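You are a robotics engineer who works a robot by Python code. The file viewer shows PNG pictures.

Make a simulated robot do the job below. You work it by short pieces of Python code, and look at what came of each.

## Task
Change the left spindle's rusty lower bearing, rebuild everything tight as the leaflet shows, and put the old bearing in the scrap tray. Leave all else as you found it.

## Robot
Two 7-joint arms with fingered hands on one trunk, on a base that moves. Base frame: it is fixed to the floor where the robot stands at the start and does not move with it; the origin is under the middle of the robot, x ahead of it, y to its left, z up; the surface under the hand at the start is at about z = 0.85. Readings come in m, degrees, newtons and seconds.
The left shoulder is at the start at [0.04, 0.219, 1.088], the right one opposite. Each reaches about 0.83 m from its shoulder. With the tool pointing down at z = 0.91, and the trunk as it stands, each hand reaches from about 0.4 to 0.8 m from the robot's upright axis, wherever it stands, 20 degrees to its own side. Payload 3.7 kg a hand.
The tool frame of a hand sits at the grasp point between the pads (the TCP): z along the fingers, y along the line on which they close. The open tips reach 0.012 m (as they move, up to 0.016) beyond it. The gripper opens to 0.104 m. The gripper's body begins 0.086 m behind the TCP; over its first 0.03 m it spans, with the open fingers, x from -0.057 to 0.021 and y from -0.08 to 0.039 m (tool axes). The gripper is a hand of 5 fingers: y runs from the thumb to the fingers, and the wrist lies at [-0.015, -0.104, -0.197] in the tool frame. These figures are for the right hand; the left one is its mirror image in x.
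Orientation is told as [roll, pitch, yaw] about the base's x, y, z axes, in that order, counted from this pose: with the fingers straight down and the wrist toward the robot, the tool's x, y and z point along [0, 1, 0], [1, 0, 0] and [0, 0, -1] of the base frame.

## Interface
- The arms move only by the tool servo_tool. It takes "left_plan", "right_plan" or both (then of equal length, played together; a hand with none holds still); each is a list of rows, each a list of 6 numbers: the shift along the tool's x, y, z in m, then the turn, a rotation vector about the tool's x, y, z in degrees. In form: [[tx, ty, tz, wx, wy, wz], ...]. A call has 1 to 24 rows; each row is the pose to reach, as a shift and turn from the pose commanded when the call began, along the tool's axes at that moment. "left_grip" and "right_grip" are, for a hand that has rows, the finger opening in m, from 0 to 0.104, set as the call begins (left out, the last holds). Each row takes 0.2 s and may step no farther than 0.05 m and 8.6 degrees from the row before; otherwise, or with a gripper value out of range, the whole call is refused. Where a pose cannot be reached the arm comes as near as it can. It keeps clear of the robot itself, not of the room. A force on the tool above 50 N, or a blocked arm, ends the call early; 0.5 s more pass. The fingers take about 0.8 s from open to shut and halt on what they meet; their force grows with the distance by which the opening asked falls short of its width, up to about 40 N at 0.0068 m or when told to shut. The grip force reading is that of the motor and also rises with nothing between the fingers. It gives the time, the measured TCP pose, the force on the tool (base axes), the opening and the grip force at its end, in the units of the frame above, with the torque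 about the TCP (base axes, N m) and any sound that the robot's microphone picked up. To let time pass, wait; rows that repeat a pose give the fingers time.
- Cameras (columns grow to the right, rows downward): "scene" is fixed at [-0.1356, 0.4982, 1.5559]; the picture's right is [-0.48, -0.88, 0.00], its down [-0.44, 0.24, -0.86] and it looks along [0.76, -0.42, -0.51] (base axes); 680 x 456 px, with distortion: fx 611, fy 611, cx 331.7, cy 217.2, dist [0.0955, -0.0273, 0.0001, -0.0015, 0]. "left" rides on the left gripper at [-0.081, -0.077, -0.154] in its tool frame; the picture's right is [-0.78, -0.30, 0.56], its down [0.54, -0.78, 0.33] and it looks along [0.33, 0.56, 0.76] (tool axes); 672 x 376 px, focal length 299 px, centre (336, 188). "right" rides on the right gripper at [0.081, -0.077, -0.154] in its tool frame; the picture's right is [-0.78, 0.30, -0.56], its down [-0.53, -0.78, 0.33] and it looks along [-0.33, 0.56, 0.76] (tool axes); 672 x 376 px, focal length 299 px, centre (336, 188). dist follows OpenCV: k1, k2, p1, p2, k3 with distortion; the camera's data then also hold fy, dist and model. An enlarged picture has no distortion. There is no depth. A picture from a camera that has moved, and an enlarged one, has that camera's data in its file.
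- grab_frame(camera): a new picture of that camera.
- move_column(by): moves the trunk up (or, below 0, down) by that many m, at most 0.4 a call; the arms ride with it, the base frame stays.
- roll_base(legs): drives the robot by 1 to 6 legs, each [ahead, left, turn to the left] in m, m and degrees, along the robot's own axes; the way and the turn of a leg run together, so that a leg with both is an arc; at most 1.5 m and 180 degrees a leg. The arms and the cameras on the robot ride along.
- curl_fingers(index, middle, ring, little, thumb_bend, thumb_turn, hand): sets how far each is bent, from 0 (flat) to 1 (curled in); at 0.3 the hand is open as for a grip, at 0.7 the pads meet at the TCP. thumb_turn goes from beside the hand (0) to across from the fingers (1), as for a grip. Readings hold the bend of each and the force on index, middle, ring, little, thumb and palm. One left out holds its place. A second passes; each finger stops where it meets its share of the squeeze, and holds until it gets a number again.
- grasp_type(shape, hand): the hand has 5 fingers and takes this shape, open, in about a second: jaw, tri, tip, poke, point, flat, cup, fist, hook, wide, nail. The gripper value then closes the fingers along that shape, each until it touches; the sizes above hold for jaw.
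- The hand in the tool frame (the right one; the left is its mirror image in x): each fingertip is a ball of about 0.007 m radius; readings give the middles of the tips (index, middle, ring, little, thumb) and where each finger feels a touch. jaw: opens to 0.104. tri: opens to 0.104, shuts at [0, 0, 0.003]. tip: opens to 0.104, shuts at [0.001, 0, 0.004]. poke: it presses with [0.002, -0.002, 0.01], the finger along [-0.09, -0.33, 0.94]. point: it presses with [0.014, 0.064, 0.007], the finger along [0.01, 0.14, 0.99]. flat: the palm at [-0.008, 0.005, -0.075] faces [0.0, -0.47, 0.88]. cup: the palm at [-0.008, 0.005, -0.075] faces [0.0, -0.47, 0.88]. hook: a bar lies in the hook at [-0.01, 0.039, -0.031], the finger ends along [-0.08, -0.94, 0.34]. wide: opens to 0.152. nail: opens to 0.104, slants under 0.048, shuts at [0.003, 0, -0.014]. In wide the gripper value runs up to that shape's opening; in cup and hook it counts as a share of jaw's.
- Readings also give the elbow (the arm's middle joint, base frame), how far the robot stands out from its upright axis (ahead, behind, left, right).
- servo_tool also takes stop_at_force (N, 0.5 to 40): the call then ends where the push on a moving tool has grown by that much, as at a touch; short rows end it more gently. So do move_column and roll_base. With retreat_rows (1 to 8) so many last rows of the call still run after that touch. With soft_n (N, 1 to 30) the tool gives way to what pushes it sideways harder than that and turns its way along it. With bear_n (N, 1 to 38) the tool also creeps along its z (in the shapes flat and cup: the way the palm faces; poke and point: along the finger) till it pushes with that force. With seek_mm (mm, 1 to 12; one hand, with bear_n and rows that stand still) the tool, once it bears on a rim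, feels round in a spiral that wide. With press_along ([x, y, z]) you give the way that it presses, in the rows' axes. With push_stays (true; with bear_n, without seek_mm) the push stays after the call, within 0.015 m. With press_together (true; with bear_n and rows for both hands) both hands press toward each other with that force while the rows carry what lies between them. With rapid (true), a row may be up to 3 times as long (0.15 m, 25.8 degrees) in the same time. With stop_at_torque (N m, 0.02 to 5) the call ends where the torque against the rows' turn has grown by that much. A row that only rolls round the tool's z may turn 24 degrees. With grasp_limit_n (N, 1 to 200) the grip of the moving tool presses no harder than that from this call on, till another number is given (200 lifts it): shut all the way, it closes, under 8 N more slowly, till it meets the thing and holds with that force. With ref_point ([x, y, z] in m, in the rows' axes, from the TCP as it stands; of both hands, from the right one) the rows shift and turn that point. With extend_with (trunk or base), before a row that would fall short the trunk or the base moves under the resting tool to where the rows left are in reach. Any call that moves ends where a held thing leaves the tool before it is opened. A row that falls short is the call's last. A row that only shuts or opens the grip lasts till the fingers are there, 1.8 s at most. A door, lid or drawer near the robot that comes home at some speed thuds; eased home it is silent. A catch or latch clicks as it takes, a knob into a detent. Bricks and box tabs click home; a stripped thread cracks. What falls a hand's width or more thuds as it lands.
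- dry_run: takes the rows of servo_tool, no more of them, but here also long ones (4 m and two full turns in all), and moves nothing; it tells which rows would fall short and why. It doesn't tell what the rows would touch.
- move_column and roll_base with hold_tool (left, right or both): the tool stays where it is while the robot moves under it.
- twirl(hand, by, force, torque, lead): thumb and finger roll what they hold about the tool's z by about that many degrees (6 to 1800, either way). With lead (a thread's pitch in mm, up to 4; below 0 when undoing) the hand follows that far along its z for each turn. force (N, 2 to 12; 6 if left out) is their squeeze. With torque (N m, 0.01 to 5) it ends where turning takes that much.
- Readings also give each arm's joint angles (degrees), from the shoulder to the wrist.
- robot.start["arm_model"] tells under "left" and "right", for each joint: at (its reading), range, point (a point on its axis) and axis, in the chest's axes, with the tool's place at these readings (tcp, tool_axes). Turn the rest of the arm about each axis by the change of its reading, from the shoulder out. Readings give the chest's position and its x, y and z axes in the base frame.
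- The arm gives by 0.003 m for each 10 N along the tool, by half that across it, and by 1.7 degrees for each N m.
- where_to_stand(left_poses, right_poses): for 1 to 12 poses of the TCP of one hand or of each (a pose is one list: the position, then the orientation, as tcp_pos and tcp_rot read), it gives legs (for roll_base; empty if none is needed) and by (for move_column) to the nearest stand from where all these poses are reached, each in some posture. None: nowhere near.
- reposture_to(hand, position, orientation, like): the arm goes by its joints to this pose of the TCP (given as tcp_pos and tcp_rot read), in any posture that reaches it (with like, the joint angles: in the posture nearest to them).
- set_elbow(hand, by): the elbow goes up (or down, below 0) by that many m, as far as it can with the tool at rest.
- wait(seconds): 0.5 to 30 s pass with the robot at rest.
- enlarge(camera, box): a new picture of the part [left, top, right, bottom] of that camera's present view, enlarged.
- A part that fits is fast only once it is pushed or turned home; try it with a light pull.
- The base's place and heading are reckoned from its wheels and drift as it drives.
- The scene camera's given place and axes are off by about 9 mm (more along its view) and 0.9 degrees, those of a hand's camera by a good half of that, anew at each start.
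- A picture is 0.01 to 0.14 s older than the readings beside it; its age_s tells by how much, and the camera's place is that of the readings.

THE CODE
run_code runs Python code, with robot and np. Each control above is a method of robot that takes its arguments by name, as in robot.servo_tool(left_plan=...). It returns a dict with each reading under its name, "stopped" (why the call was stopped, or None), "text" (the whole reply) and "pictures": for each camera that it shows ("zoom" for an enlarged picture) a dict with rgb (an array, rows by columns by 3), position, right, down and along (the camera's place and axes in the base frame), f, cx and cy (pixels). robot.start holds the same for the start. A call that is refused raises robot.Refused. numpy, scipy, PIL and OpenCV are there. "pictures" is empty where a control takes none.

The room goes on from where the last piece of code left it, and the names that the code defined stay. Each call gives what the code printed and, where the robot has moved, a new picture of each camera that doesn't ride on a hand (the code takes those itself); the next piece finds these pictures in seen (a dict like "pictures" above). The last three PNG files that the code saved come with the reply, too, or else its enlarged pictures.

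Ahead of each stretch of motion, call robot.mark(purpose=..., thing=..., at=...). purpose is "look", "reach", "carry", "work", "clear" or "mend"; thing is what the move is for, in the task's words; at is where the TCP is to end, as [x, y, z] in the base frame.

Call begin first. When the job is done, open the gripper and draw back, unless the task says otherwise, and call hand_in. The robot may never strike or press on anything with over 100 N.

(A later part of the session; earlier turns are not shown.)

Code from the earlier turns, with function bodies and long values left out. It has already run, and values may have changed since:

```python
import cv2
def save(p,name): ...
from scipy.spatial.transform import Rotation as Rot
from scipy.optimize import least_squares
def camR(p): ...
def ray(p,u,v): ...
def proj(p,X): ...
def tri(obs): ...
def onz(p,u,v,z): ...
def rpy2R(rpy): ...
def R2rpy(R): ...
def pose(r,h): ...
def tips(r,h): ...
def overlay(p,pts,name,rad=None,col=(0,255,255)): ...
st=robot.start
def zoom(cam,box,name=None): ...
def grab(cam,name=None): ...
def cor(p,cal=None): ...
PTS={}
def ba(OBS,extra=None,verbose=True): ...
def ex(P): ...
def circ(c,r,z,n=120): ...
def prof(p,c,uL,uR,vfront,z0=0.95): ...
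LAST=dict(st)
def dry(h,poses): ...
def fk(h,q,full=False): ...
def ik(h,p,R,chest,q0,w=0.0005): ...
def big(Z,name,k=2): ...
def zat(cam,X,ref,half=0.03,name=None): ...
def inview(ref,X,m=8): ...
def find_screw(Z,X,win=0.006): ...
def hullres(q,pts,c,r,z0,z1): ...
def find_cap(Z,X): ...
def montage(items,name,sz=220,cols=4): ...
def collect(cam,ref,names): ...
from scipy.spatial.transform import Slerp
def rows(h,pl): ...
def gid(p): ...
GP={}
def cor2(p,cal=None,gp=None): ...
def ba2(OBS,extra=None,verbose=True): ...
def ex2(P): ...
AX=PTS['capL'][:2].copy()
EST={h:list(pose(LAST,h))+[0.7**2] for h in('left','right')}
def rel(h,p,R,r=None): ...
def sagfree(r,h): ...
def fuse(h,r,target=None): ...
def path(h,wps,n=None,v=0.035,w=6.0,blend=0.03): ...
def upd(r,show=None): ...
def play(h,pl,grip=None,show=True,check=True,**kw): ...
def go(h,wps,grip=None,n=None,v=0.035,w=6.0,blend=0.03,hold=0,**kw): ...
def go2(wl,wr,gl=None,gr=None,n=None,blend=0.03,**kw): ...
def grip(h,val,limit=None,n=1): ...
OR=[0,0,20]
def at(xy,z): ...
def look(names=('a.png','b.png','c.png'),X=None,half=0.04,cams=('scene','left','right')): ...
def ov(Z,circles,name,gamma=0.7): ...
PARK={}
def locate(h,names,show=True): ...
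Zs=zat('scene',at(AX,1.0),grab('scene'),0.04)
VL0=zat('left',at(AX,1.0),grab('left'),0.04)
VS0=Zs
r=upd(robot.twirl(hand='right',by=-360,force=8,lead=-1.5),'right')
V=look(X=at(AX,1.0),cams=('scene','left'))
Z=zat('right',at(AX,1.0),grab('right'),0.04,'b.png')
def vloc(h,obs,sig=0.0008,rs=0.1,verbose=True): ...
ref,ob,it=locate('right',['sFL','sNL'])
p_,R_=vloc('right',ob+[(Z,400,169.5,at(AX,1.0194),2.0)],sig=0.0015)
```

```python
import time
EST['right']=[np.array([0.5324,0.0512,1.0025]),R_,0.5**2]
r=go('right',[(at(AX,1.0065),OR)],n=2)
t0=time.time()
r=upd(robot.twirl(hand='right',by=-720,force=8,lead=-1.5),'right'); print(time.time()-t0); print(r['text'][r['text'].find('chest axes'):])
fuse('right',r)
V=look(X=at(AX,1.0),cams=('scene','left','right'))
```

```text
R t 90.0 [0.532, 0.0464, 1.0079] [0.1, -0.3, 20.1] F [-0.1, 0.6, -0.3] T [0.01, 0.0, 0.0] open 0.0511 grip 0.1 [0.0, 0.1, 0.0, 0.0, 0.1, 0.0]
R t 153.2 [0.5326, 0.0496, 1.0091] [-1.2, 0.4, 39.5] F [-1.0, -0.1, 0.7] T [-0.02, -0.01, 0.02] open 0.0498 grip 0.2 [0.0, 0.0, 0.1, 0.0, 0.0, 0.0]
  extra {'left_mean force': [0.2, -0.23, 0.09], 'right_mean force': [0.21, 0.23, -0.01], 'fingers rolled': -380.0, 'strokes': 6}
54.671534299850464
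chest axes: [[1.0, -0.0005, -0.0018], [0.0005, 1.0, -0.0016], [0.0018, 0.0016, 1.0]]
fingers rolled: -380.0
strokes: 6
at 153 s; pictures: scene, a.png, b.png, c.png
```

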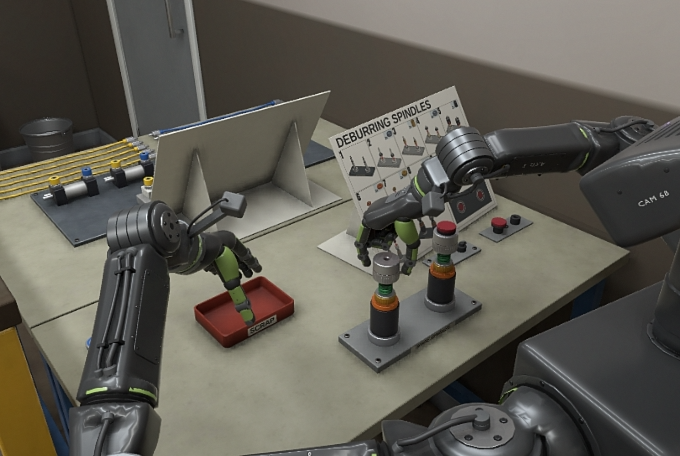

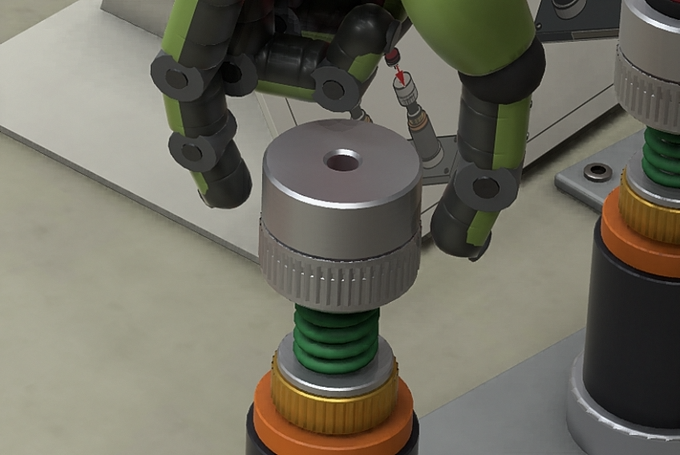

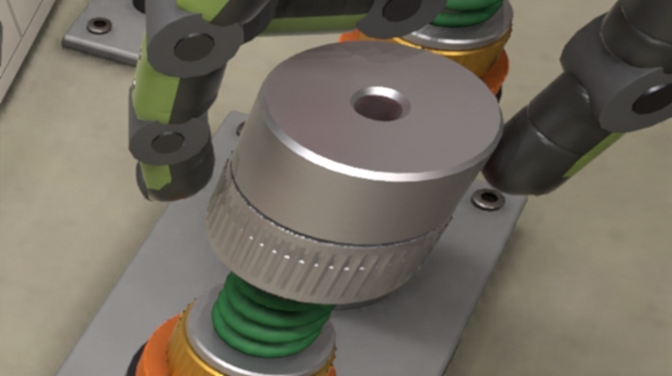

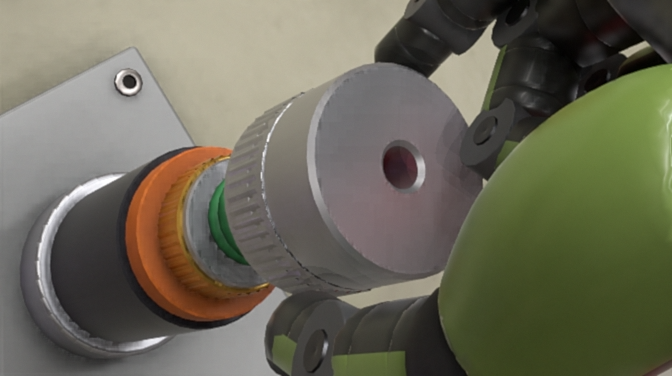

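```python
print(repr(r['text'][:200]),'...',repr(r['text'][-300:])); print(r['stopped'],r['right_joint angles'],r['right_elbow'])
ch=np.array([0.0825,0,1.087])
for z in (1.008,0.95):
  for yaw in (-30,-15,0,20,50,80,100,120):
    q=np.array(r['right_joint angles'])
    for y in np.linspace(39,yaw,8): q,e1,e2=ik('right',at(AX,z),rpy2R([0,0,y]),ch,q,w=0.002)
    P,T,pts,ax=fk('right',q,True)
    camp=at(AX,z)+rpy2R([0,0,yaw])@np.array([0.081,-0.077,-0.154])
    print(z,yaw,np.round(q),round(e1,1),'elbow',np.round(pts[3]+ch,2),'wrist',np.round(pts[5]+ch,2),'cam',np.round(camp,2))
```

```text
'time_s: 153.2\nleft_tcp_pos: [0.5508, 0.2724, 1.0282]\nleft_tcp_rot: [-27.0, -0.1, -25.2]\nleft_wrist_force: [0.2, -0.1, 0.1]\nleft_mean force: [0.2, -0.23, 0.09]\nleft_torque: [-0.04, 0.0, -0.05]\nleft_ope' ... '169, 1.1658]\ntrunk travel left (down, up): [-0.324, 0.148]\nrobot x, y, heading: [0.0822, 0.0025, 0.1]\nstands out: [0.553, 0.387, 0.58, 0.37]\nchest position: [0.0822, 0.0019, 1.0869]\nchest axes: [[1.0, -0.0005, -0.0018], [0.0005, 1.0, -0.0016], [0.0018, 0.0016, 1.0]]\nfingers rolled: -380.0\nstrokes: 6'
None [105.1, 21.0, -84.3, 104.0, -100.9, 72.0, -132.4] [0.4126, -0.3169, 1.1658]
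1.008 -30 [ 112.    1.  -92.   92. -101.  106.  -65.] 0.0 elbow [ 0.42 -0.21  1.21] wrist [0.44 0.09 1.21] cam [0.51 0.16 1.16]
1.008 -15 [ 111.    6.  -91.   98. -104.   99.  -76.] 0.0 elbow [ 0.42 -0.23  1.2 ] wrist [0.43 0.06 1.21] cam [0.48 0.15 1.16]
1.008 0 [ 110.   11.  -89.  102. -107.   91.  -89.] 0.0 elbow [ 0.42 -0.26  1.2 ] wrist [0.43 0.03 1.21] cam [0.46 0.13 1.16]
1.008 20 [ 107.   17.  -87.  105. -106.   80. -109.] 0.0 elbow [ 0.41 -0.29  1.18] wrist [ 0.44 -0.    1.21] cam [0.43 0.1  1.16]
1.008 50 [ 102.   23.  -82.  102.  -96.   68. -147.] 0.0 elbow [ 0.41 -0.32  1.15] wrist [ 0.48 -0.04  1.21] cam [0.42 0.04 1.16]
1.008 80 [  94.   22.  -74.  102.  -90.   70. -171.] 31.1 elbow [ 0.42 -0.32  1.12] wrist [ 0.48 -0.05  1.2 ] cam [ 0.44 -0.01  1.16]
1.008 100 [  98.   22.  -79.  111.  -90.   64. -171.] 78.4 elbow [ 0.42 -0.32  1.14] wrist [ 0.43 -0.03  1.19] cam [ 0.47 -0.04  1.16]
1.008 120 [ 133.   -3. -146.   70. -163.  -70.  -99.] 6.4 elbow [ 0.36 -0.19  1.29] wrist [ 0.6  -0.04  1.2 ] cam [ 0.5  -0.06  1.16]
0.95 -30 [ 102.    1.  -92.   95. -110.  107.  -61.] 0.0 elbow [ 0.43 -0.21  1.16] wrist [0.44 0.09 1.15] cam [0.51 0.16 1.1 ]
0.95 -15 [ 103.    6.  -92.  101. -113.   99.  -73.] 0.0 elbow [ 0.43 -0.23  1.16] wrist [0.43 0.06 1.15] cam [0.48 0.15 1.1 ]
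0.95 0 [ 102.   11.  -91.  105. -115.   90.  -86.] 0.0 elbow [ 0.43 -0.26  1.15] wrist [0.43 0.03 1.15] cam [0.46 0.13 1.1 ]
0.95 20 [ 101.   18.  -90.  108. -115.   78. -106.] 0.0 elbow [ 0.42 -0.3   1.15] wrist [ 0.44 -0.    1.15] cam [0.43 0.1  1.1 ]
0.95 50 [  97.   24.  -87.  105. -103.   63. -144.] 0.0 elbow [ 0.42 -0.33  1.13] wrist [ 0.48 -0.04  1.15] cam [0.42 0.04 1.1 ]
0.95 80 [  99.   24.  -90.  105.  -90.   55. -171.] 27.2 elbow [ 0.41 -0.33  1.13] wrist [ 0.48 -0.05  1.14] cam [ 0.44 -0.01  1.1 ]
0.95 100 [ 120.   19. -118.  115.  -90.   25. -171.] 66.2 elbow [ 0.39 -0.31  1.23] wrist [ 0.44 -0.05  1.11] cam [ 0.47 -0.04  1.1 ]
0.95 120 [ 128.   -2. -146.   75. -163.  -61. -103.] 13.5 elbow [ 0.38 -0.19  1.27] wrist [ 0.59 -0.04  1.15] cam [ 0.5  -0.06  1.1 ]
at 153 s; pictures: none, as the robot has not moved
```

```python
ref,ob,it=locate('right',['sFL','sNL'])
p_,R_=vloc('right',ob+[(V['right'],404,165,at(AX,1.0209),2.0)],sig=0.001)
EST['right']=[p_,R_,0.5**2]
def ease(n):
    tt=np.linspace(0,1,401); a=min(0.5,1.5/n); vel=np.minimum(1,np.minimum(tt,1-tt)/a+0.1); cs=np.r_[0,np.cumsum((vel[1:]+vel[:-1])/2)]; cs/=cs[-1]
    return np.interp(np.arange(1,n+1)/n,tt,cs)
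def yawof(h): return R2rpy(EST[h][1])[2]
def swing(h,p1,yaw1,n=6,grip=None,pre=0,hold=0,tilt=0,**kw):
    p0,Ra=EST[h][:2]; sl=Slerp([0,1],Rot.from_matrix([Ra,rpy2R([tilt,0,yaw1])]))
    pl=[(p0,Ra)]*pre+[(p0+(p1-p0)*s,sl(min(s,1)).as_matrix()) for s in ease(n)]; pl+=[pl[-1]]*hold
    return play(h,pl,grip,**kw)
zc=1.0075   # TCP height on the chuck
r=swing('right',at(AX,zc),-28,n=5,grip=0.054)
r=grip('right',0.0,limit=14)
r=swing('right',at(AX,zc+0.002),60,n=8,hold=2)
V=look(X=at(AX,1.0),cams=('scene','left'))
```

```text
vloc right pos [0.5319 0.0495 1.0075] d [-0.7 -0.1 -1.6] [-0.04 -0.01 -0.  ] res [-0.2  0.4  0.5 -0.1 -0.9 -0.1]
R t 155.4 [0.5339, 0.0474, 1.0094] [0.1, -0.1, -27.8] F [-0.1, -0.5, -0.3] T [0.03, 0.01, 0.01] open 0.0534 grip 0.0 [0.1, 0.1, 0.0, 0.1, 0.0, 0.0]
R t 156.9 [0.5337, 0.0473, 1.0097] [0.0, -0.2, -27.8] F [-0.7, 0.0, 0.6] T [-0.03, -0.08, -0.03] open 0.0353 grip 13.8 [12.9, 0.0, 0.1, 0.1, 12.6, 0.0]
  extra {'left_mean force': [0.09, 0.0, 0.12], 'right_mean force': [-0.16, -0.04, -0.06], 'right_touch': [[0.0001, 0.0191, 0.0054], None, None, None, [0.0017, -0.0236, 0.0031]]}
  tips [0.0009, 0.0232, 0.0036] [0.0002, -0.0282, 0.0034]
R t 159.1 [0.5338, 0.0506, 1.0102] [0.0, -0.4, 60.1] F [0.2, 2.8, 0.2] T [-0.01, 0.0, -0.07] open 0.0343 grip 14.6 [14.0, 0.1, 0.0, 0.1, 11.8, 0.0]
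  extra {'left_mean force': [0.05, 0.13, 0.17], 'right_mean force': [-0.52, 2.85, -0.34], 'right_touch': [[-0.0011, 0.0204, 0.0043], None, None, None, [0.0017, -0.022, 0.0029]]}
at 159 s; pictures: scene, a.png, b.png
```

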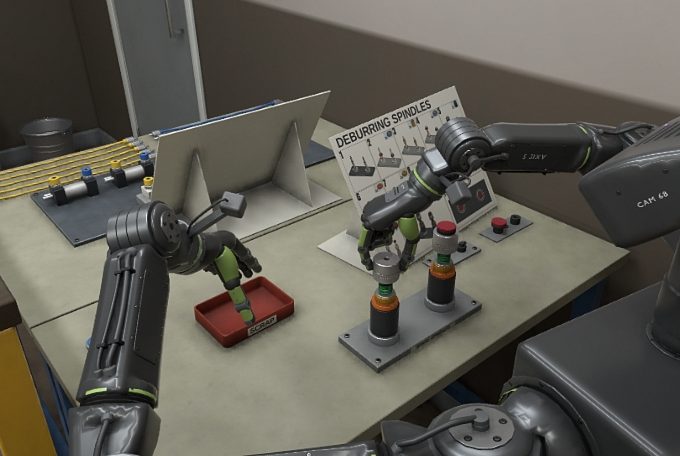

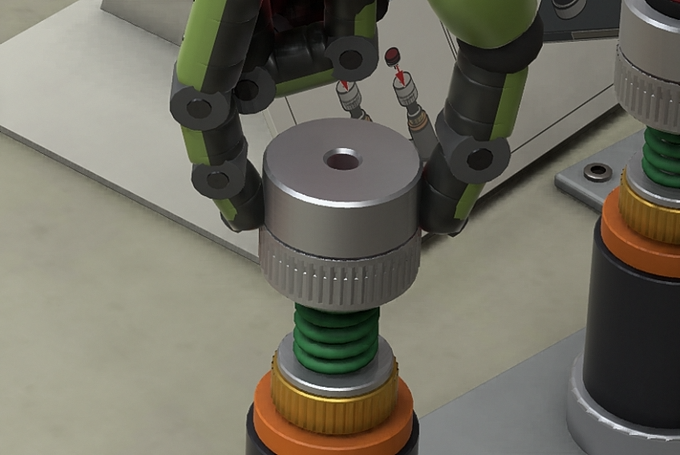

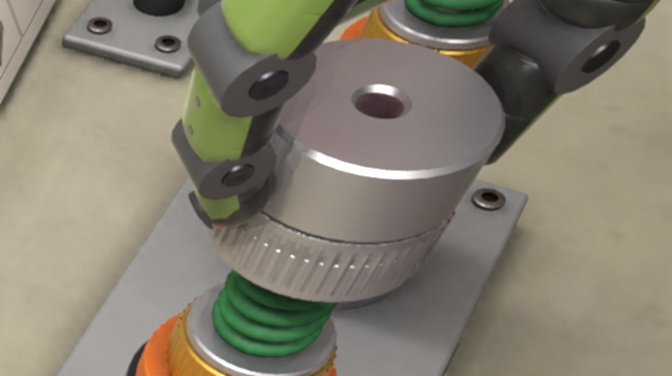

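```python
p0,Rc=EST['right'][:2]
r=play('right',[(p0+[0,0,0.0015],Rc),(p0+[0,0,0.003],Rc),(p0+[0,0,0.003],Rc),(p0+[0,0,0.003],Rc)])
def chuckz(Z=None):
    Z=Z or zat('scene',at(AX,1.0),grab('scene'),0.04)
    g=cv2.cvtColor(np.asarray(Z['rgb']).astype(np.uint8),cv2.COLOR_RGB2GRAY).astype(np.float32)
    T=cv2.cvtColor(np.asarray(VS0['rgb']).astype(np.uint8),cv2.COLOR_RGB2GRAY).astype(np.float32)[150:190,312:374]
    m=cv2.matchTemplate(g[60:220,300:386],T,cv2.TM_CCOEFF_NORMED); _,mx,_,(u,v)=cv2.minMaxLoc(m)
    dv=0.5*(m[v-1,u]-m[v+1,u])/(m[v-1,u]-2*m[v,u]+m[v+1,u]) if 0<v<m.shape[0]-1 else 0
    q=cor2(Z); s=(proj(q,at(AX,1.018))[0,1]-proj(q,at(AX,1.019))[0,1])
    return round((150-(60+v+dv))/s,2),round(mx,2)
print(chuckz())
```

```text
R t 160.2 [0.5339, 0.0506, 1.0104] [0.0, -0.4, 60.4] F [-1.1, 3.2, -3.9] T [0.03, -0.01, -0.04] open 0.035 grip 14.1 [13.7, 0.0, 0.1, 0.1, 11.1, 0.1]
  extra {'left_mean force': [0.0, 0.15, 0.55], 'right_mean force': [-1.48, 3.69, -4.29], 'right_touch': [[0.0002, 0.0206, 0.0039], None, None, None, [0.0002, -0.0222, 0.0028]]}
(np.float64(3.32), 0.95)
at 160 s; pictures: scene, 200_zoom.png
```

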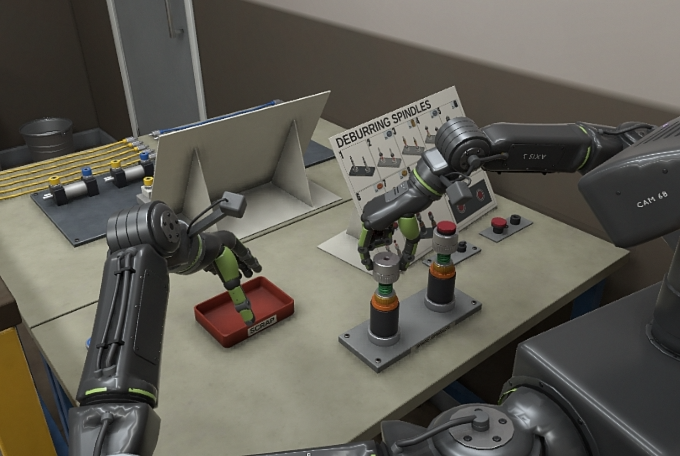

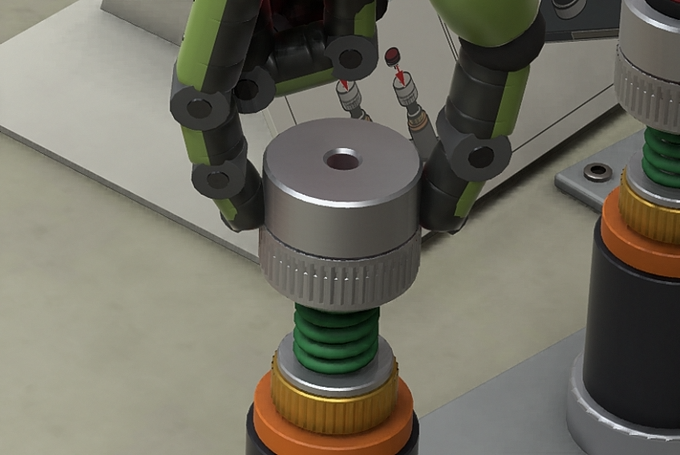

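```python
AXR=np.array([0.5328,0.0490])
def undo_stroke(h,ax,z,op,lim=14,y0=-28,y1=60,lift=0.0045,tilt=0):
    r=swing(h,at(ax,z),y0,n=6,grip=op,pre=1,show=False,tilt=tilt)
    r=swing(h,at(ax,z+lift),y1,n=8,grip=0.0,pre=1,hold=2,grasp_limit_n=lim,show=False,tilt=tilt)
    F=r.get(h+'_mean force'); tc=r.get(h+'_touch')
    print('t',r['time_s'],r[h+'_tcp_pos'],'F',F,'T',r[h+'_torque'],'open',r[h+'_opening'],'touch',tc and (tc[0],tc[4]))
    return r
rise=3.32
for k in range(4):
    r=undo_stroke('right',AXR,1.004+rise*0.001,0.054)
    new,m=chuckz(); print('  rise',new,m)
    Fz=r['right_mean force'][2]
    if Fz>-2.0 or new-rise>1.2 or new-rise<0.1 or m<0.7: break
    rise=new
V=look(X=at(AX,1.0),cams=('scene','left'))
```

```text
extra {'left_mean force': [-0.03, -0.27, 0.18], 'right_mean force': [0.18, 1.17, -4.38], 'right_touch': [[0.0016, 0.0198, 0.0054], None, None, None, [0.0007, -0.0208, 0.0027]]}
t 167.1 [0.5329, 0.0495, 1.0104] F [0.18, 1.17, -4.38] T [0.05, -0.04, -0.03] open 0.0351 touch ([0.0016, 0.0198, 0.0054], [0.0007, -0.0208, 0.0027])
  rise 3.77 0.95
  extra {'left_mean force': [0.26, 0.68, 0.02], 'right_mean force': [0.0, 2.79, -3.72], 'right_touch': [[-0.0005, 0.0193, 0.0053], None, None, None, [0.002, -0.0212, 0.0029]]}
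t 173.6 [0.5341, 0.0495, 1.0088] F [0.0, 2.79, -3.72] T [0.1, -0.07, -0.04] open 0.0359 touch ([-0.0005, 0.0193, 0.0053], [0.002, -0.0212, 0.0029])
  rise 4.08 0.95
  extra {'left_mean force': [-0.25, 0.13, 0.14], 'right_mean force': [-0.03, 1.57, -7.5], 'right_touch': [[0.0, 0.0207, 0.0039], None, None, None, [0.0012, -0.0213, 0.0025]]}
t 180.2 [0.5334, 0.0486, 1.0114] F [-0.03, 1.57, -7.5] T [0.04, -0.05, -0.04] open 0.0355 touch ([0.0, 0.0207, 0.0039], [0.0012, -0.0213, 0.0025])
  rise 4.44 0.96
  extra {'left_mean force': [-0.32, -0.53, 0.07], 'right_mean force': [2.08, 0.75, -5.15], 'right_touch': [[0.0008, 0.0216, 0.0047], None, None, None, [-0.0002, -0.0206, 0.003]]}
t 187.1 [0.5332, 0.0495, 1.0123] F [2.08, 0.75, -5.15] T [0.07, -0.04, -0.03] open 0.0343 touch ([0.0008, 0.0216, 0.0047], [-0.0002, -0.0206, 0.003])
  rise 4.82 0.97
at 187 s; pictures: scene, a.png, b.png
```

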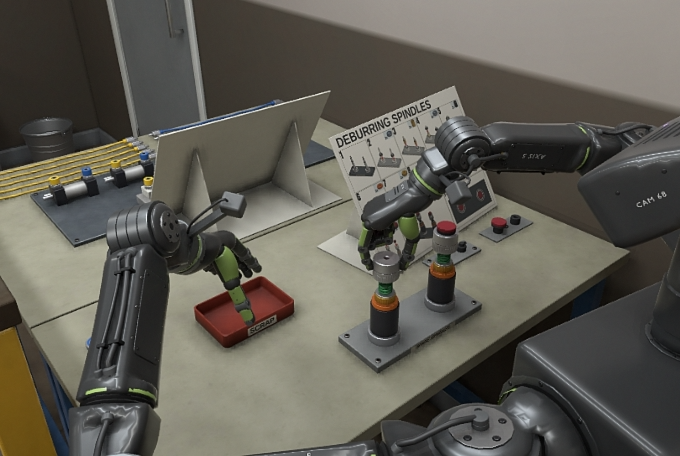

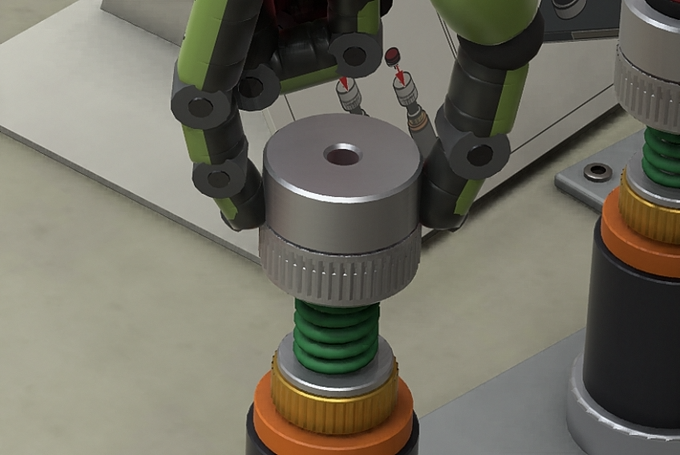

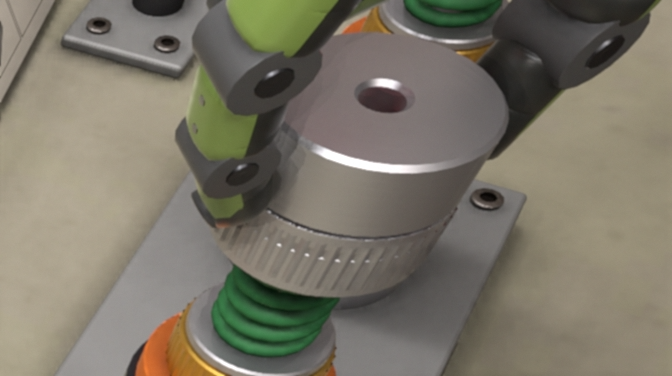

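```python
def upd(r,show=None):
    LAST.update({k:v for k,v in r.items() if k not in('pictures',)})
    if show:
        for h in ([show] if show!='both' else ['left','right']):
            tc=r.get(h+'_touch')
            print(h[0].upper(),'t',r.get('time_s'),r.get(h+'_tcp_pos'),r.get(h+'_tcp_rot'),'F',r.get(h+'_mean force') or r.get(h+'_wrist_force'),'T',r.get(h+'_torque'),'open',r.get(h+'_opening'),'ff',r.get(h+'_finger forces'),'touch',tc)
    if r.get('stopped'): print('STOPPED:',r['stopped'][:150])
    known={'stopped','text','pictures'}|set(st.keys())
    ex_={k:v for k,v in r.items() if k not in known and 'allow a turn' not in k and 'mean force' not in k and '_touch' not in k and not k.startswith('stopped in')}
    if ex_: print('  extra',ex_)
    return r
rise=new
for k in range(8):
    r=undo_stroke('right',AXR,1.004+rise*0.001,0.054)
    new,m=chuckz(); print('  rise',new,m)
    Fz=r['right_mean force'][2]
    if Fz>-2.0 or new-rise>1.2 or new-rise<0.1 or m<0.7: break
    rise=new
V=look(X=at(AX,1.0),cams=('scene','left'))
```

```text
t 193.7 [0.5328, 0.0498, 1.0111] F [1.52, 1.89, -5.34] T [0.07, -0.04, -0.07] open 0.0359 touch ([0.0005, 0.0192, 0.0041], [-0.0003, -0.021, 0.0024])
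  rise 5.18 0.97
t 200.1 [0.5326, 0.0489, 1.0112] F [1.15, 1.43, -6.31] T [0.04, -0.08, -0.03] open 0.0346 touch ([0.001, 0.0202, 0.0058], [0.0003, -0.0202, 0.0028])
  rise 5.51 0.95
t 207.1 [0.5324, 0.049, 1.0116] F [-0.14, 2.55, -6.82] T [0.09, -0.05, -0.04] open 0.036 touch ([0.001, 0.0199, 0.0056], [-0.0001, -0.0219, 0.0028])
  rise 5.88 0.95
t 213.6 [0.5341, 0.0495, 1.0117] F [0.37, 1.41, -3.76] T [0.05, -0.02, -0.01] open 0.0344 touch ([-0.0003, 0.0194, 0.0044], [-0.0004, -0.0222, 0.0029])
  rise 10.53 0.87
at 214 s; pictures: scene, a.png, b.png
```

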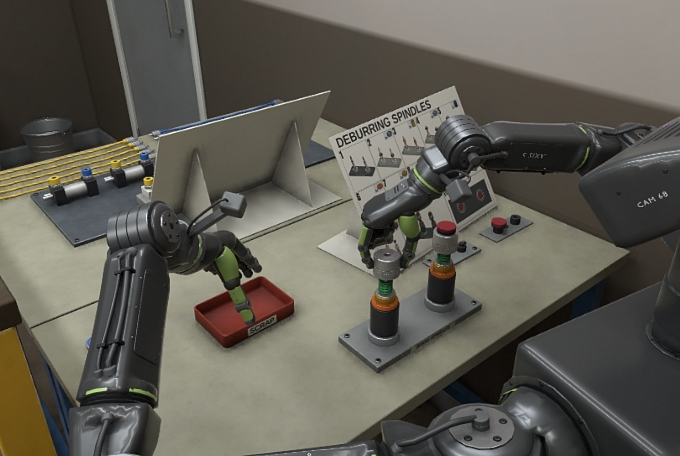

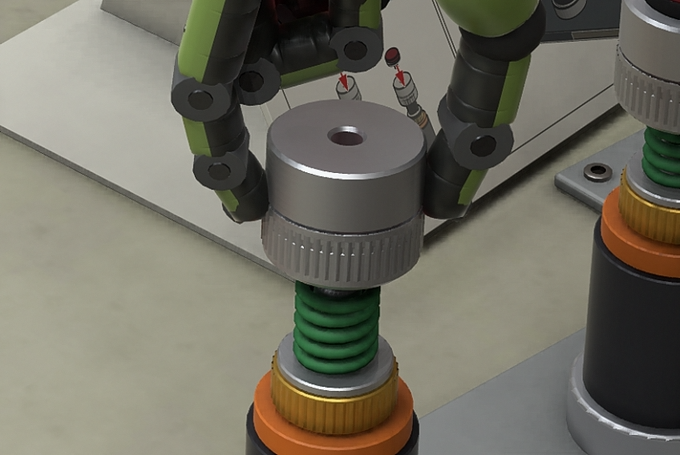

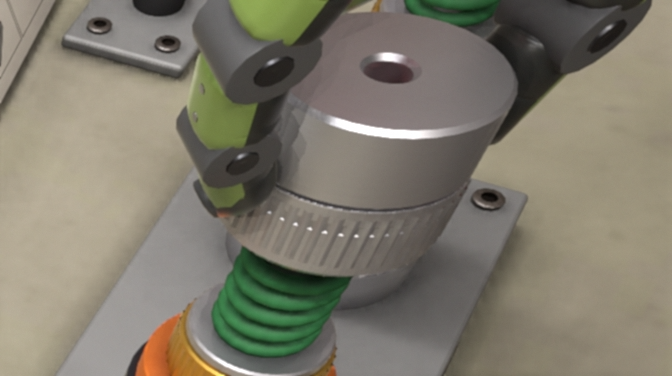

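```python
CH=np.array([0.60,-0.41]); OT_=[0,0,5]
CHUCK_OFF=dict(est=EST['right'][0].copy(),rise=10.53)
robot.mark(purpose='carry',thing='silver chuck to the table',at=[CH[0],CH[1],0.868])
p0=EST['right'][0].copy(); print(p0)
r=go('right',[(at(p0,1.05),[0,0,58]),(at(p0,1.085),[0,0,52]),([0.565,-0.20,1.085],[0,0,22]),(at(CH,0.95),OT_),(at(CH,0.895),OT_)],blend=0.02)
V=look(X=at(CH,0.88),cams=('scene',),half=0.035)
Z1_=zat('scene',at(AX,0.98),grab('scene'),0.035,'b.png'); Z2_=zat('left',at(AX,0.98),grab('left'),0.035,'c.png')
```

```text
[0.5331 0.0491 1.014 ]
R t 219.3 [0.5996, -0.4113, 0.896] [-0.2, 0.1, 4.8] F [0.7, 0.0, -4.1] T [0.0, 0.0, 0.01] open 0.0343 ff [12.3, 0.0, 0.0, 0.1, 12.2, 0.0] touch [[-0.0007, 0.0197, 0.0036], None, None, None, [-0.0014, -0.0219, 0.004]]
at 219 s; pictures: scene, a.png, b.png, c.png
```

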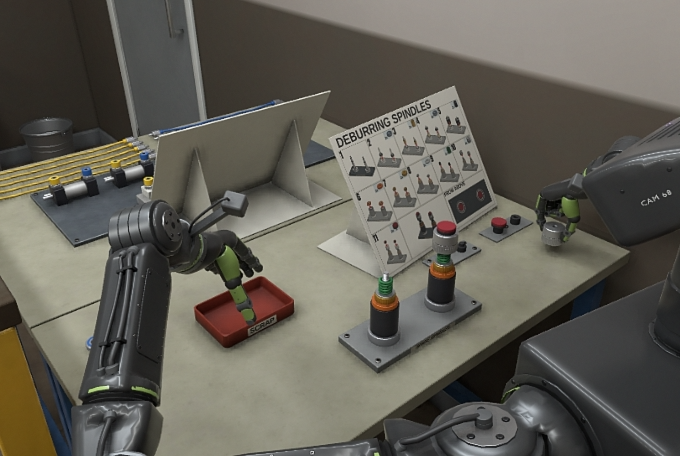

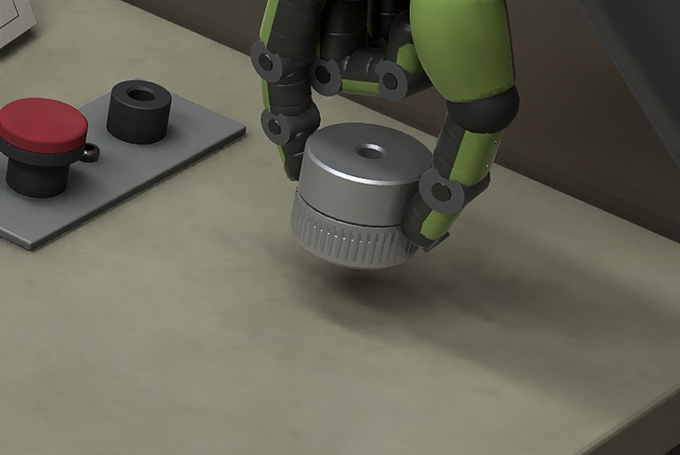

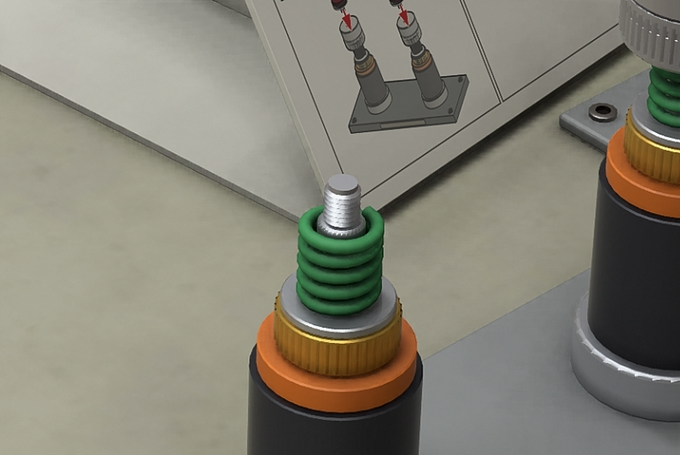

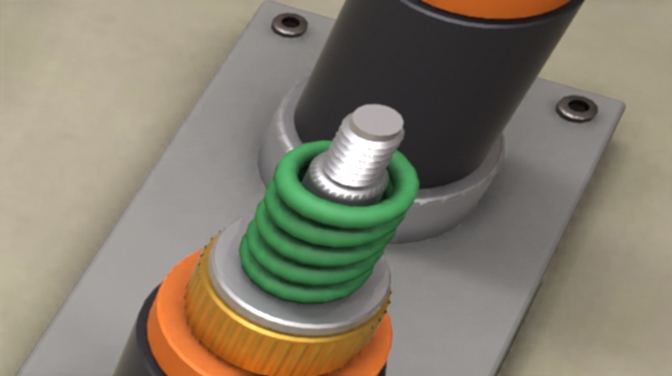

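```python
top,e=tri([(cor2(Z1_),343,183),(cor2(Z2_),378,120)]); print('shaft top',top,e)
for n,a in dict(tipdia=(325,361,203),shoulder=(317,366,240),springtop=(298,384,250),springbot=(296,382,315)).items(): print(n,prof(Z1_,top,*a))
def lower(h,dz,f=3.0,step=0.005,**kw):
    p0,Rc=EST[h][:2]; p0=p0.copy(); n=int(np.ceil(abs(dz)/step))
    r=play(h,[(p0+[0,0,-dz*(i+1)/n],Rc) for i in range(n)],stop_at_force=f,**kw)
    EST[h][0][:2]=0.8*p0[:2]+0.2*EST[h][0][:2]; EST[h][1]=Rc; EST[h][2]=0.5**2
    return r
r=lower('right',0.036,3.0)
V=look(X=at(CH,0.87),cams=('scene','right'),half=0.035)
```

```text
shaft top [0.5323 0.0474 0.996 ] [0.001, 0.001]
tipdia (np.float64(9.7), np.float64(0.9917), np.float64(0.9))
shoulder (np.float64(13.2), np.float64(0.9808), np.float64(1.1))
springtop (np.float64(23.2), np.float64(0.9812), np.float64(1.6))
springbot (np.float64(23.5), np.float64(0.9596), np.float64(1.1))
R t 221.2 [0.6002, -0.411, 0.8739] [-0.2, 0.0, 4.8] F [0.2, -0.5, -1.8] T [0.0, -0.11, -0.02] open 0.0338 ff [13.1, 0.0, 0.0, 0.0, 13.0, 0.0] touch [[0.0, 0.0192, 0.0056], None, None, None, [-0.001, -0.0223, 0.0034]]
STOPPED: stopped in row 7 (right hand): the force on the tool changed by as much as was asked; the commanded pose now lies on the row's line, as far along as t
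at 221 s; pictures: scene, a.png, b.png
```

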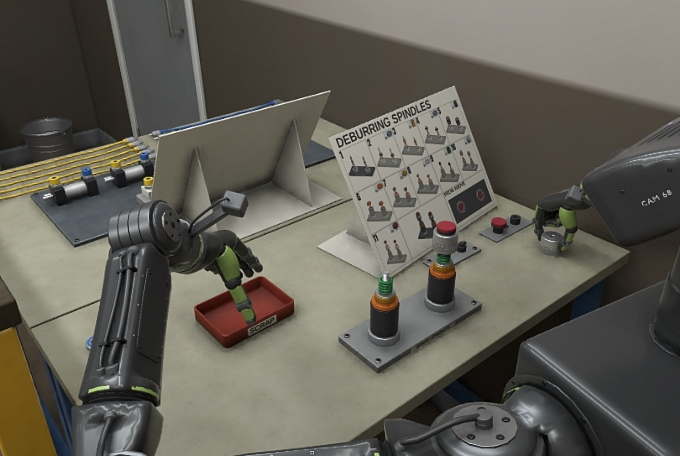

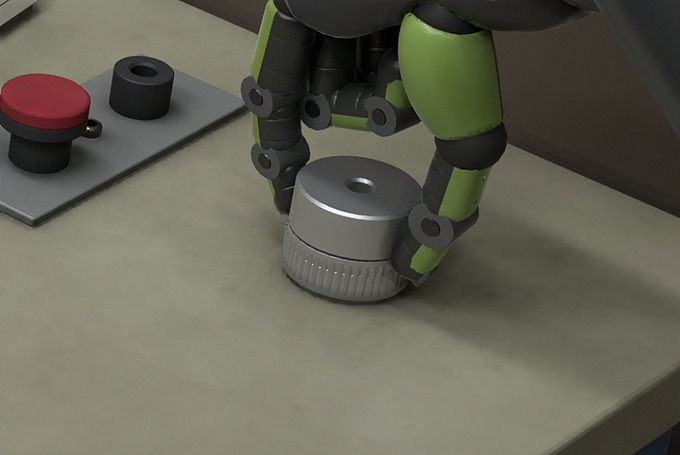

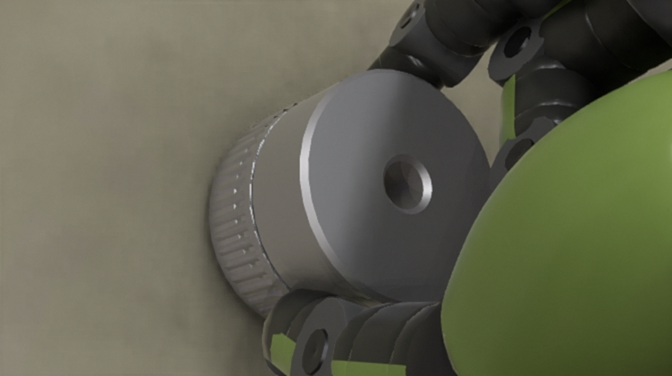

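```python
c,e=tri([(cor2(V['scene']),360,186),(cor2(V['right']),408,184)]); print(c,e)
C=[(c,0.005,c[2]),(c,0.0205,c[2]),(c,0.0218,c[2]-0.017),(c,0.0218,c[2]-0.033)]
ov(V['scene'],C,'a.png'); ov(V['right'],C,'b.png')
```

```text
[ 0.6005 -0.4157  0.8849] [0.0003, 0.0003]
at 221 s; pictures: a.png, b.png
```

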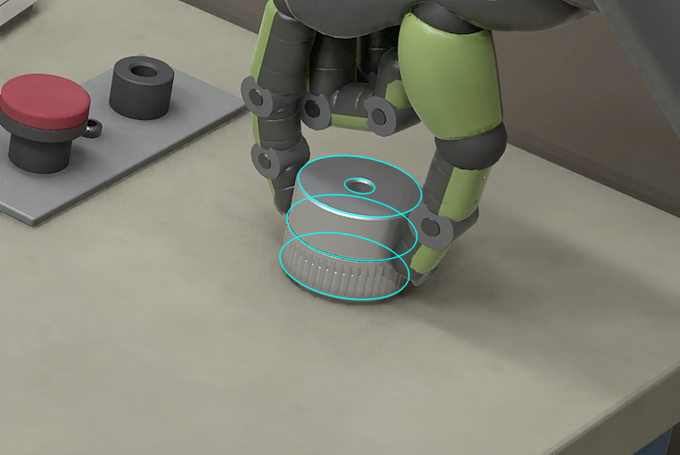

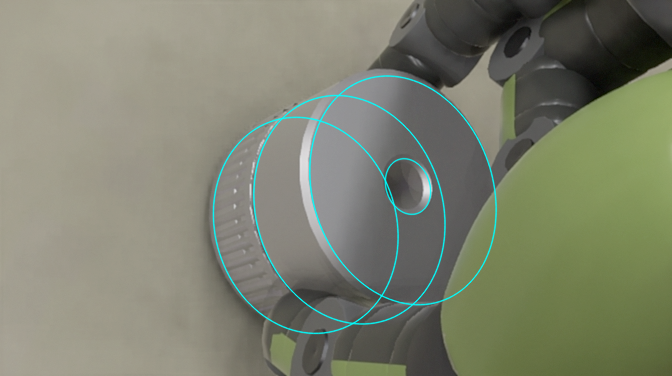

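```python
robot.mark(purpose='clear',thing='silver chuck',at=[CH[0],CH[1],0.92])
r=grip('right',0.062)
PARK['chuck']=(EST['right'][0].copy(),EST['right'][1].copy()); PIC={}
PIC['chuck']=zat('right',at(CH,0.875),grab('right'),0.035,'c.png'); PIC['chuck_s']=zat('scene',at(CH,0.87),grab('scene'),0.035)
robot.mark(purpose='reach',thing='green spring',at=[AXR[0],AXR[1],0.981])
p0=EST['right'][0].copy()
r=go('right',[(at(p0,0.95),OT_),([0.565,-0.20,1.07],[0,0,12]),([0.54,-0.02,1.07],OR),(at(AXR,1.04),OR),(at(AXR,0.981),OR)],blend=0.02)
V=look(X=at(AX,0.98),cams=('left','right'),half=0.035)
```

```text
R t 222.7 [0.6, -0.4109, 0.8737] [-0.2, 0.0, 4.8] F [0.1, 0.06, -0.09] T [0.02, 0.0, -0.01] open 0.0654 ff [0.0, 0.0, 0.0, 0.0, 0.0, 0.1] touch None
  tips [0.0003, 0.0383, 0.0045] [0.0002, -0.0395, 0.0029]
R t 228.4 [0.5319, 0.0493, 0.98] [0.0, 0.0, 19.9] F [-0.7, -1.1, 0.4] T [-0.01, -0.02, -0.02] open 0.0654 ff [0.0, 0.0, 0.0, 0.0, 0.0, 0.0] touch None
at 228 s; pictures: scene, c.png, a.png, b.png
```

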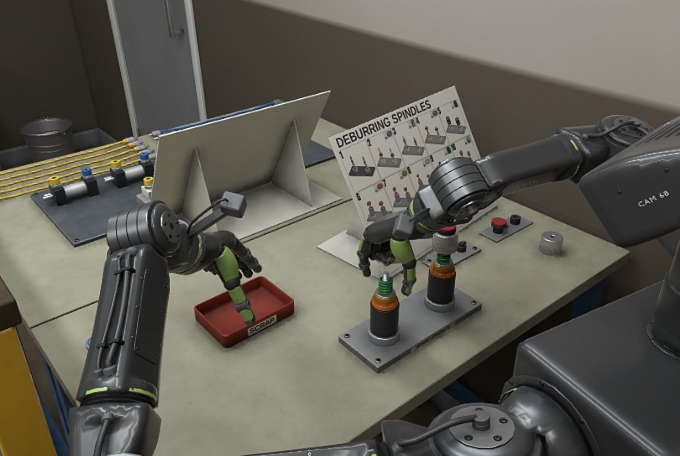

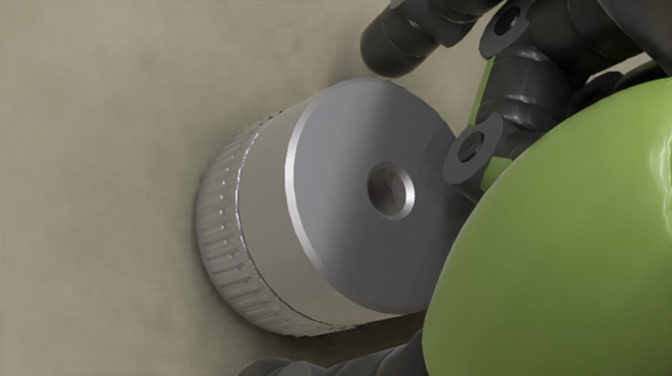

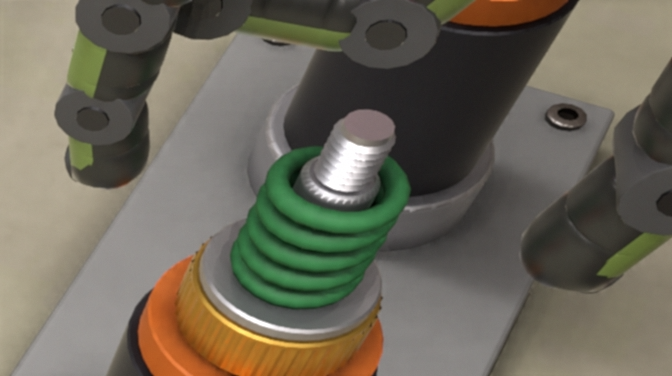

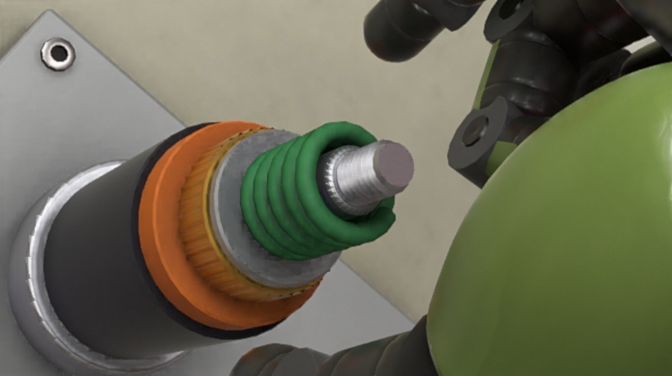

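```python
r=grip('right',0.0,limit=8)
PIC['spring_on']=zat('right',at(AX,0.98),grab('right'),0.035,'c.png')
tc=r['right_touch']; assert tc and tc[0] and tc[4]
ONS={'spring':(EST['right'][0].copy(),EST['right'][1].copy())}
SP=np.array([0.588,-0.33])
robot.mark(purpose='carry',thing='green spring to the table',at=[SP[0],SP[1],0.875])
p0=EST['right'][0].copy()
r=go('right',[(at(p0,1.045),OR),(at(p0,1.08),OR),([0.56,-0.19,1.08],[0,0,12]),(at(SP,0.95),OT_),(at(SP,0.89),OT_)],blend=0.02)
V=look(X=at(SP,0.875),cams=('scene','right'),half=0.035)
```

```text
R t 230.7 [0.5323, 0.0494, 0.98] [0.0, 0.0, 19.9] F [0.24, 0.1, 0.13] T [0.0, -0.01, -0.01] open 0.015 ff [8.4, 0.0, 0.0, 0.0, 6.4, 0.0] touch [[0.0, 0.0105, 0.0061], None, None, None, [0.0002, -0.0132, 0.0033]]
  tips [0.0011, 0.014, 0.005] [-0.0004, -0.0194, 0.0037]
R t 236.2 [0.5883, -0.3302, 0.8889] [-0.2, 0.0, 5.3] F [-1.1, -0.1, -0.2] T [0.0, -0.01, 0.03] open 0.0163 ff [8.5, 0.0, 0.1, 0.0, 8.4, 0.0] touch [[0.0007, 0.0079, 0.0045], None, None, None, [0.0004, -0.0142, 0.0031]]
at 236 s; pictures: scene, c.png, a.png, b.png
```

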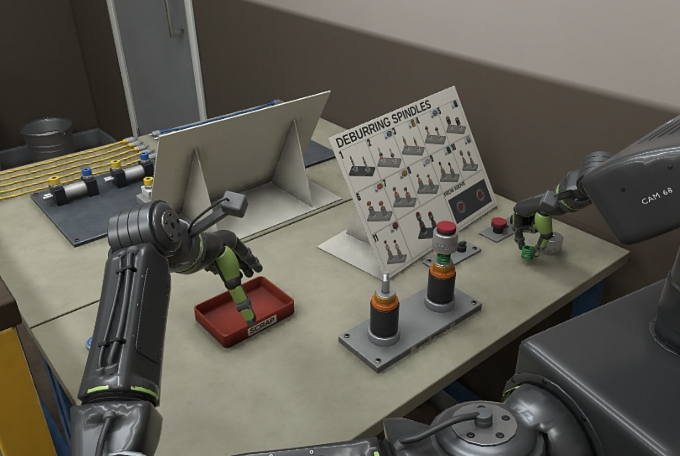

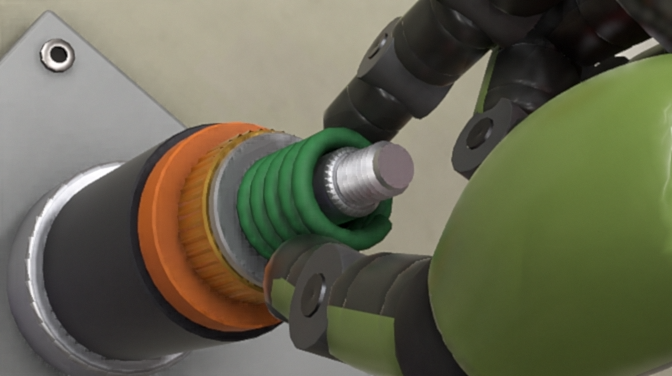

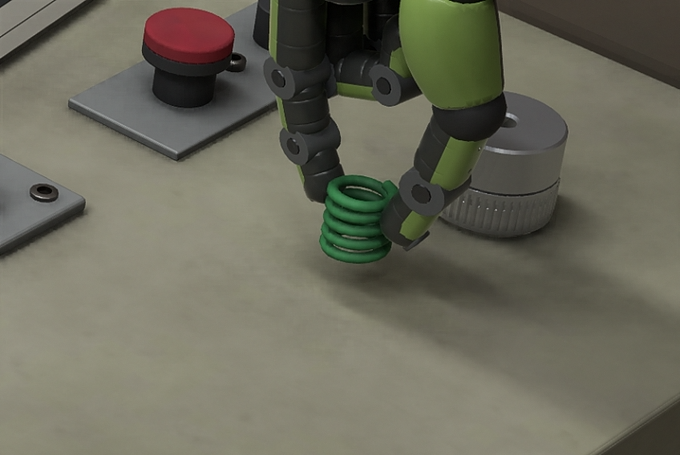

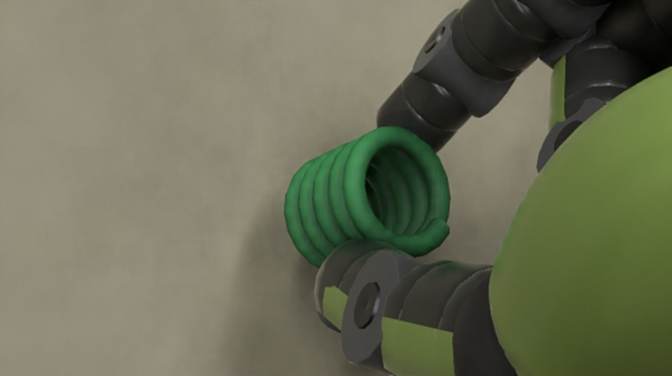

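```python
r=lower('right',0.022,2.0,step=0.004)
robot.mark(purpose='clear',thing='green spring',at=[SP[0],SP[1],0.92])
r=grip('right',0.046)
PARK['spring']=(EST['right'][0].copy(),EST['right'][1].copy())
V=look(X=at(SP,0.865),cams=('scene','right'),half=0.035); PIC['spring']=V['right']; PIC['spring_s']=V['scene']
Z2_=zat('left',at(AX,0.96),grab('left'),0.035,'c.png')
```

```text
R t 238.0 [0.5875, -0.3302, 0.87] [-0.2, 0.0, 5.3] F [-0.4, 0.3, 1.0] T [0.0, -0.01, -0.01] open 0.0162 ff [8.8, 0.0, 0.0, 0.0, 8.6, 0.0] touch [[-0.0007, 0.0074, 0.0034], None, None, None, [-0.0004, -0.0152, 0.0034]]
STOPPED: stopped in row 6 (right hand): the force on the tool changed by as much as was asked; the commanded pose now lies on the row's line, as far along as t
R t 239.5 [0.5873, -0.3305, 0.8698] [-0.2, 0.0, 5.3] F [0.11, 0.04, 0.48] T [-0.01, 0.02, -0.02] open 0.0465 ff [0.0, 0.0, 0.0, 0.0, 0.0, 0.1] touch None
  tips [0.0, 0.0301, 0.0043] [-0.0007, -0.0313, 0.0033]
at 240 s; pictures: scene, a.png, b.png, c.png
```

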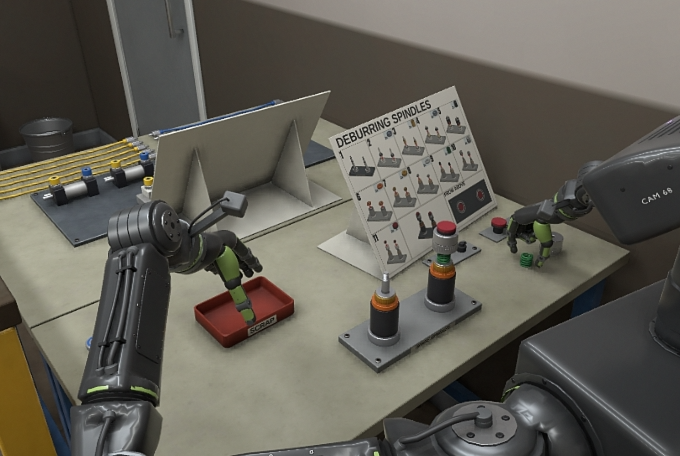

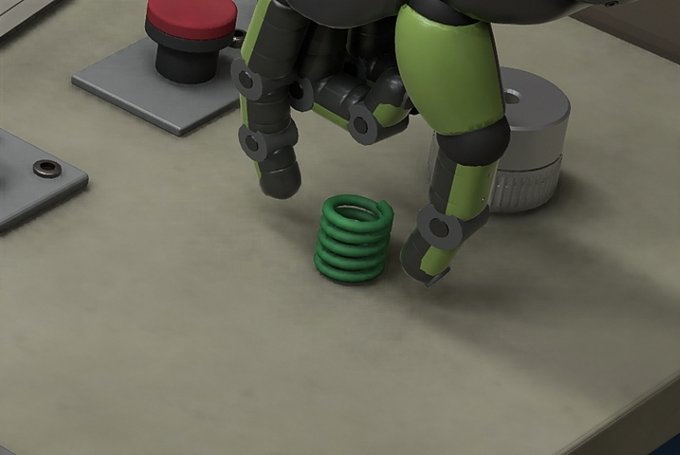

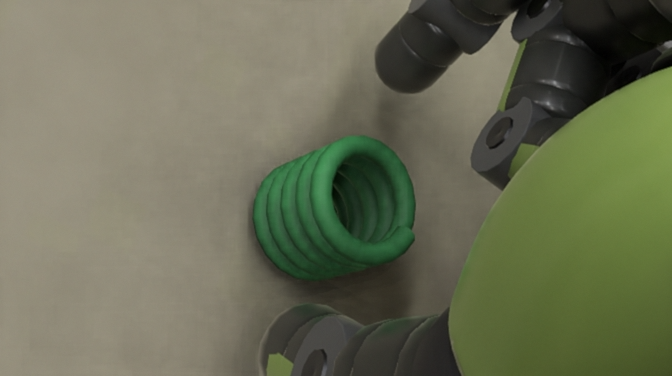

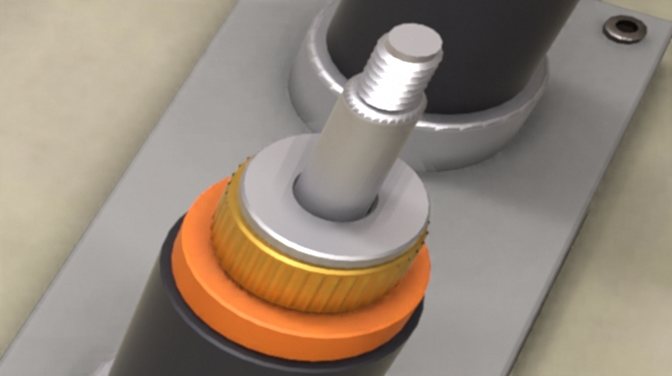

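```python
robot.mark(purpose='reach',thing='steel washer',at=[AXR[0],AXR[1],0.960])
p0=EST['right'][0].copy()
r=go('right',[(at(p0,0.94),OT_),([0.565,-0.20,1.07],[0,0,12]),([0.54,-0.02,1.07],OR),(at(AXR,1.03),OR)],blend=0.02)
r=upd(robot.grasp_type(shape='tri',hand='right'),'right'); print(r['right_fingertips'],r['right_bend'])
V=look(X=at(AX,1.05),cams=('scene','left'),half=0.07); grab('right','c.png');
```

```text
R t 243.8 [0.534, 0.0501, 1.0324] [-0.2, 0.1, 19.4] F [0.4, 0.0, 0.6] T [0.04, 0.08, 0.01] open 0.0465 ff [0.0, 0.0, 0.1, 0.1, 0.0, 0.1] touch None
R t 244.7 [0.5334, 0.0494, 1.0319] [-0.2, 0.1, 19.5] F [0.0, 0.7, -0.3] T [-0.02, 0.01, 0.03] open 0.0953 ff [0.1, 0.0, 0.1, 0.0, 0.1, 0.0] touch None
[[0.0083, 0.0552, 0.0047], [-0.0077, 0.0529, 0.0043], [-0.0246, -0.0076, -0.0547], [-0.0363, -0.0092, -0.0605], [0.0, -0.0589, 0.0026]] [0.32, 0.35, 0.95, 0.96, 0.33, 0.98]
at 245 s; pictures: scene, a.png, b.png, c.png
```

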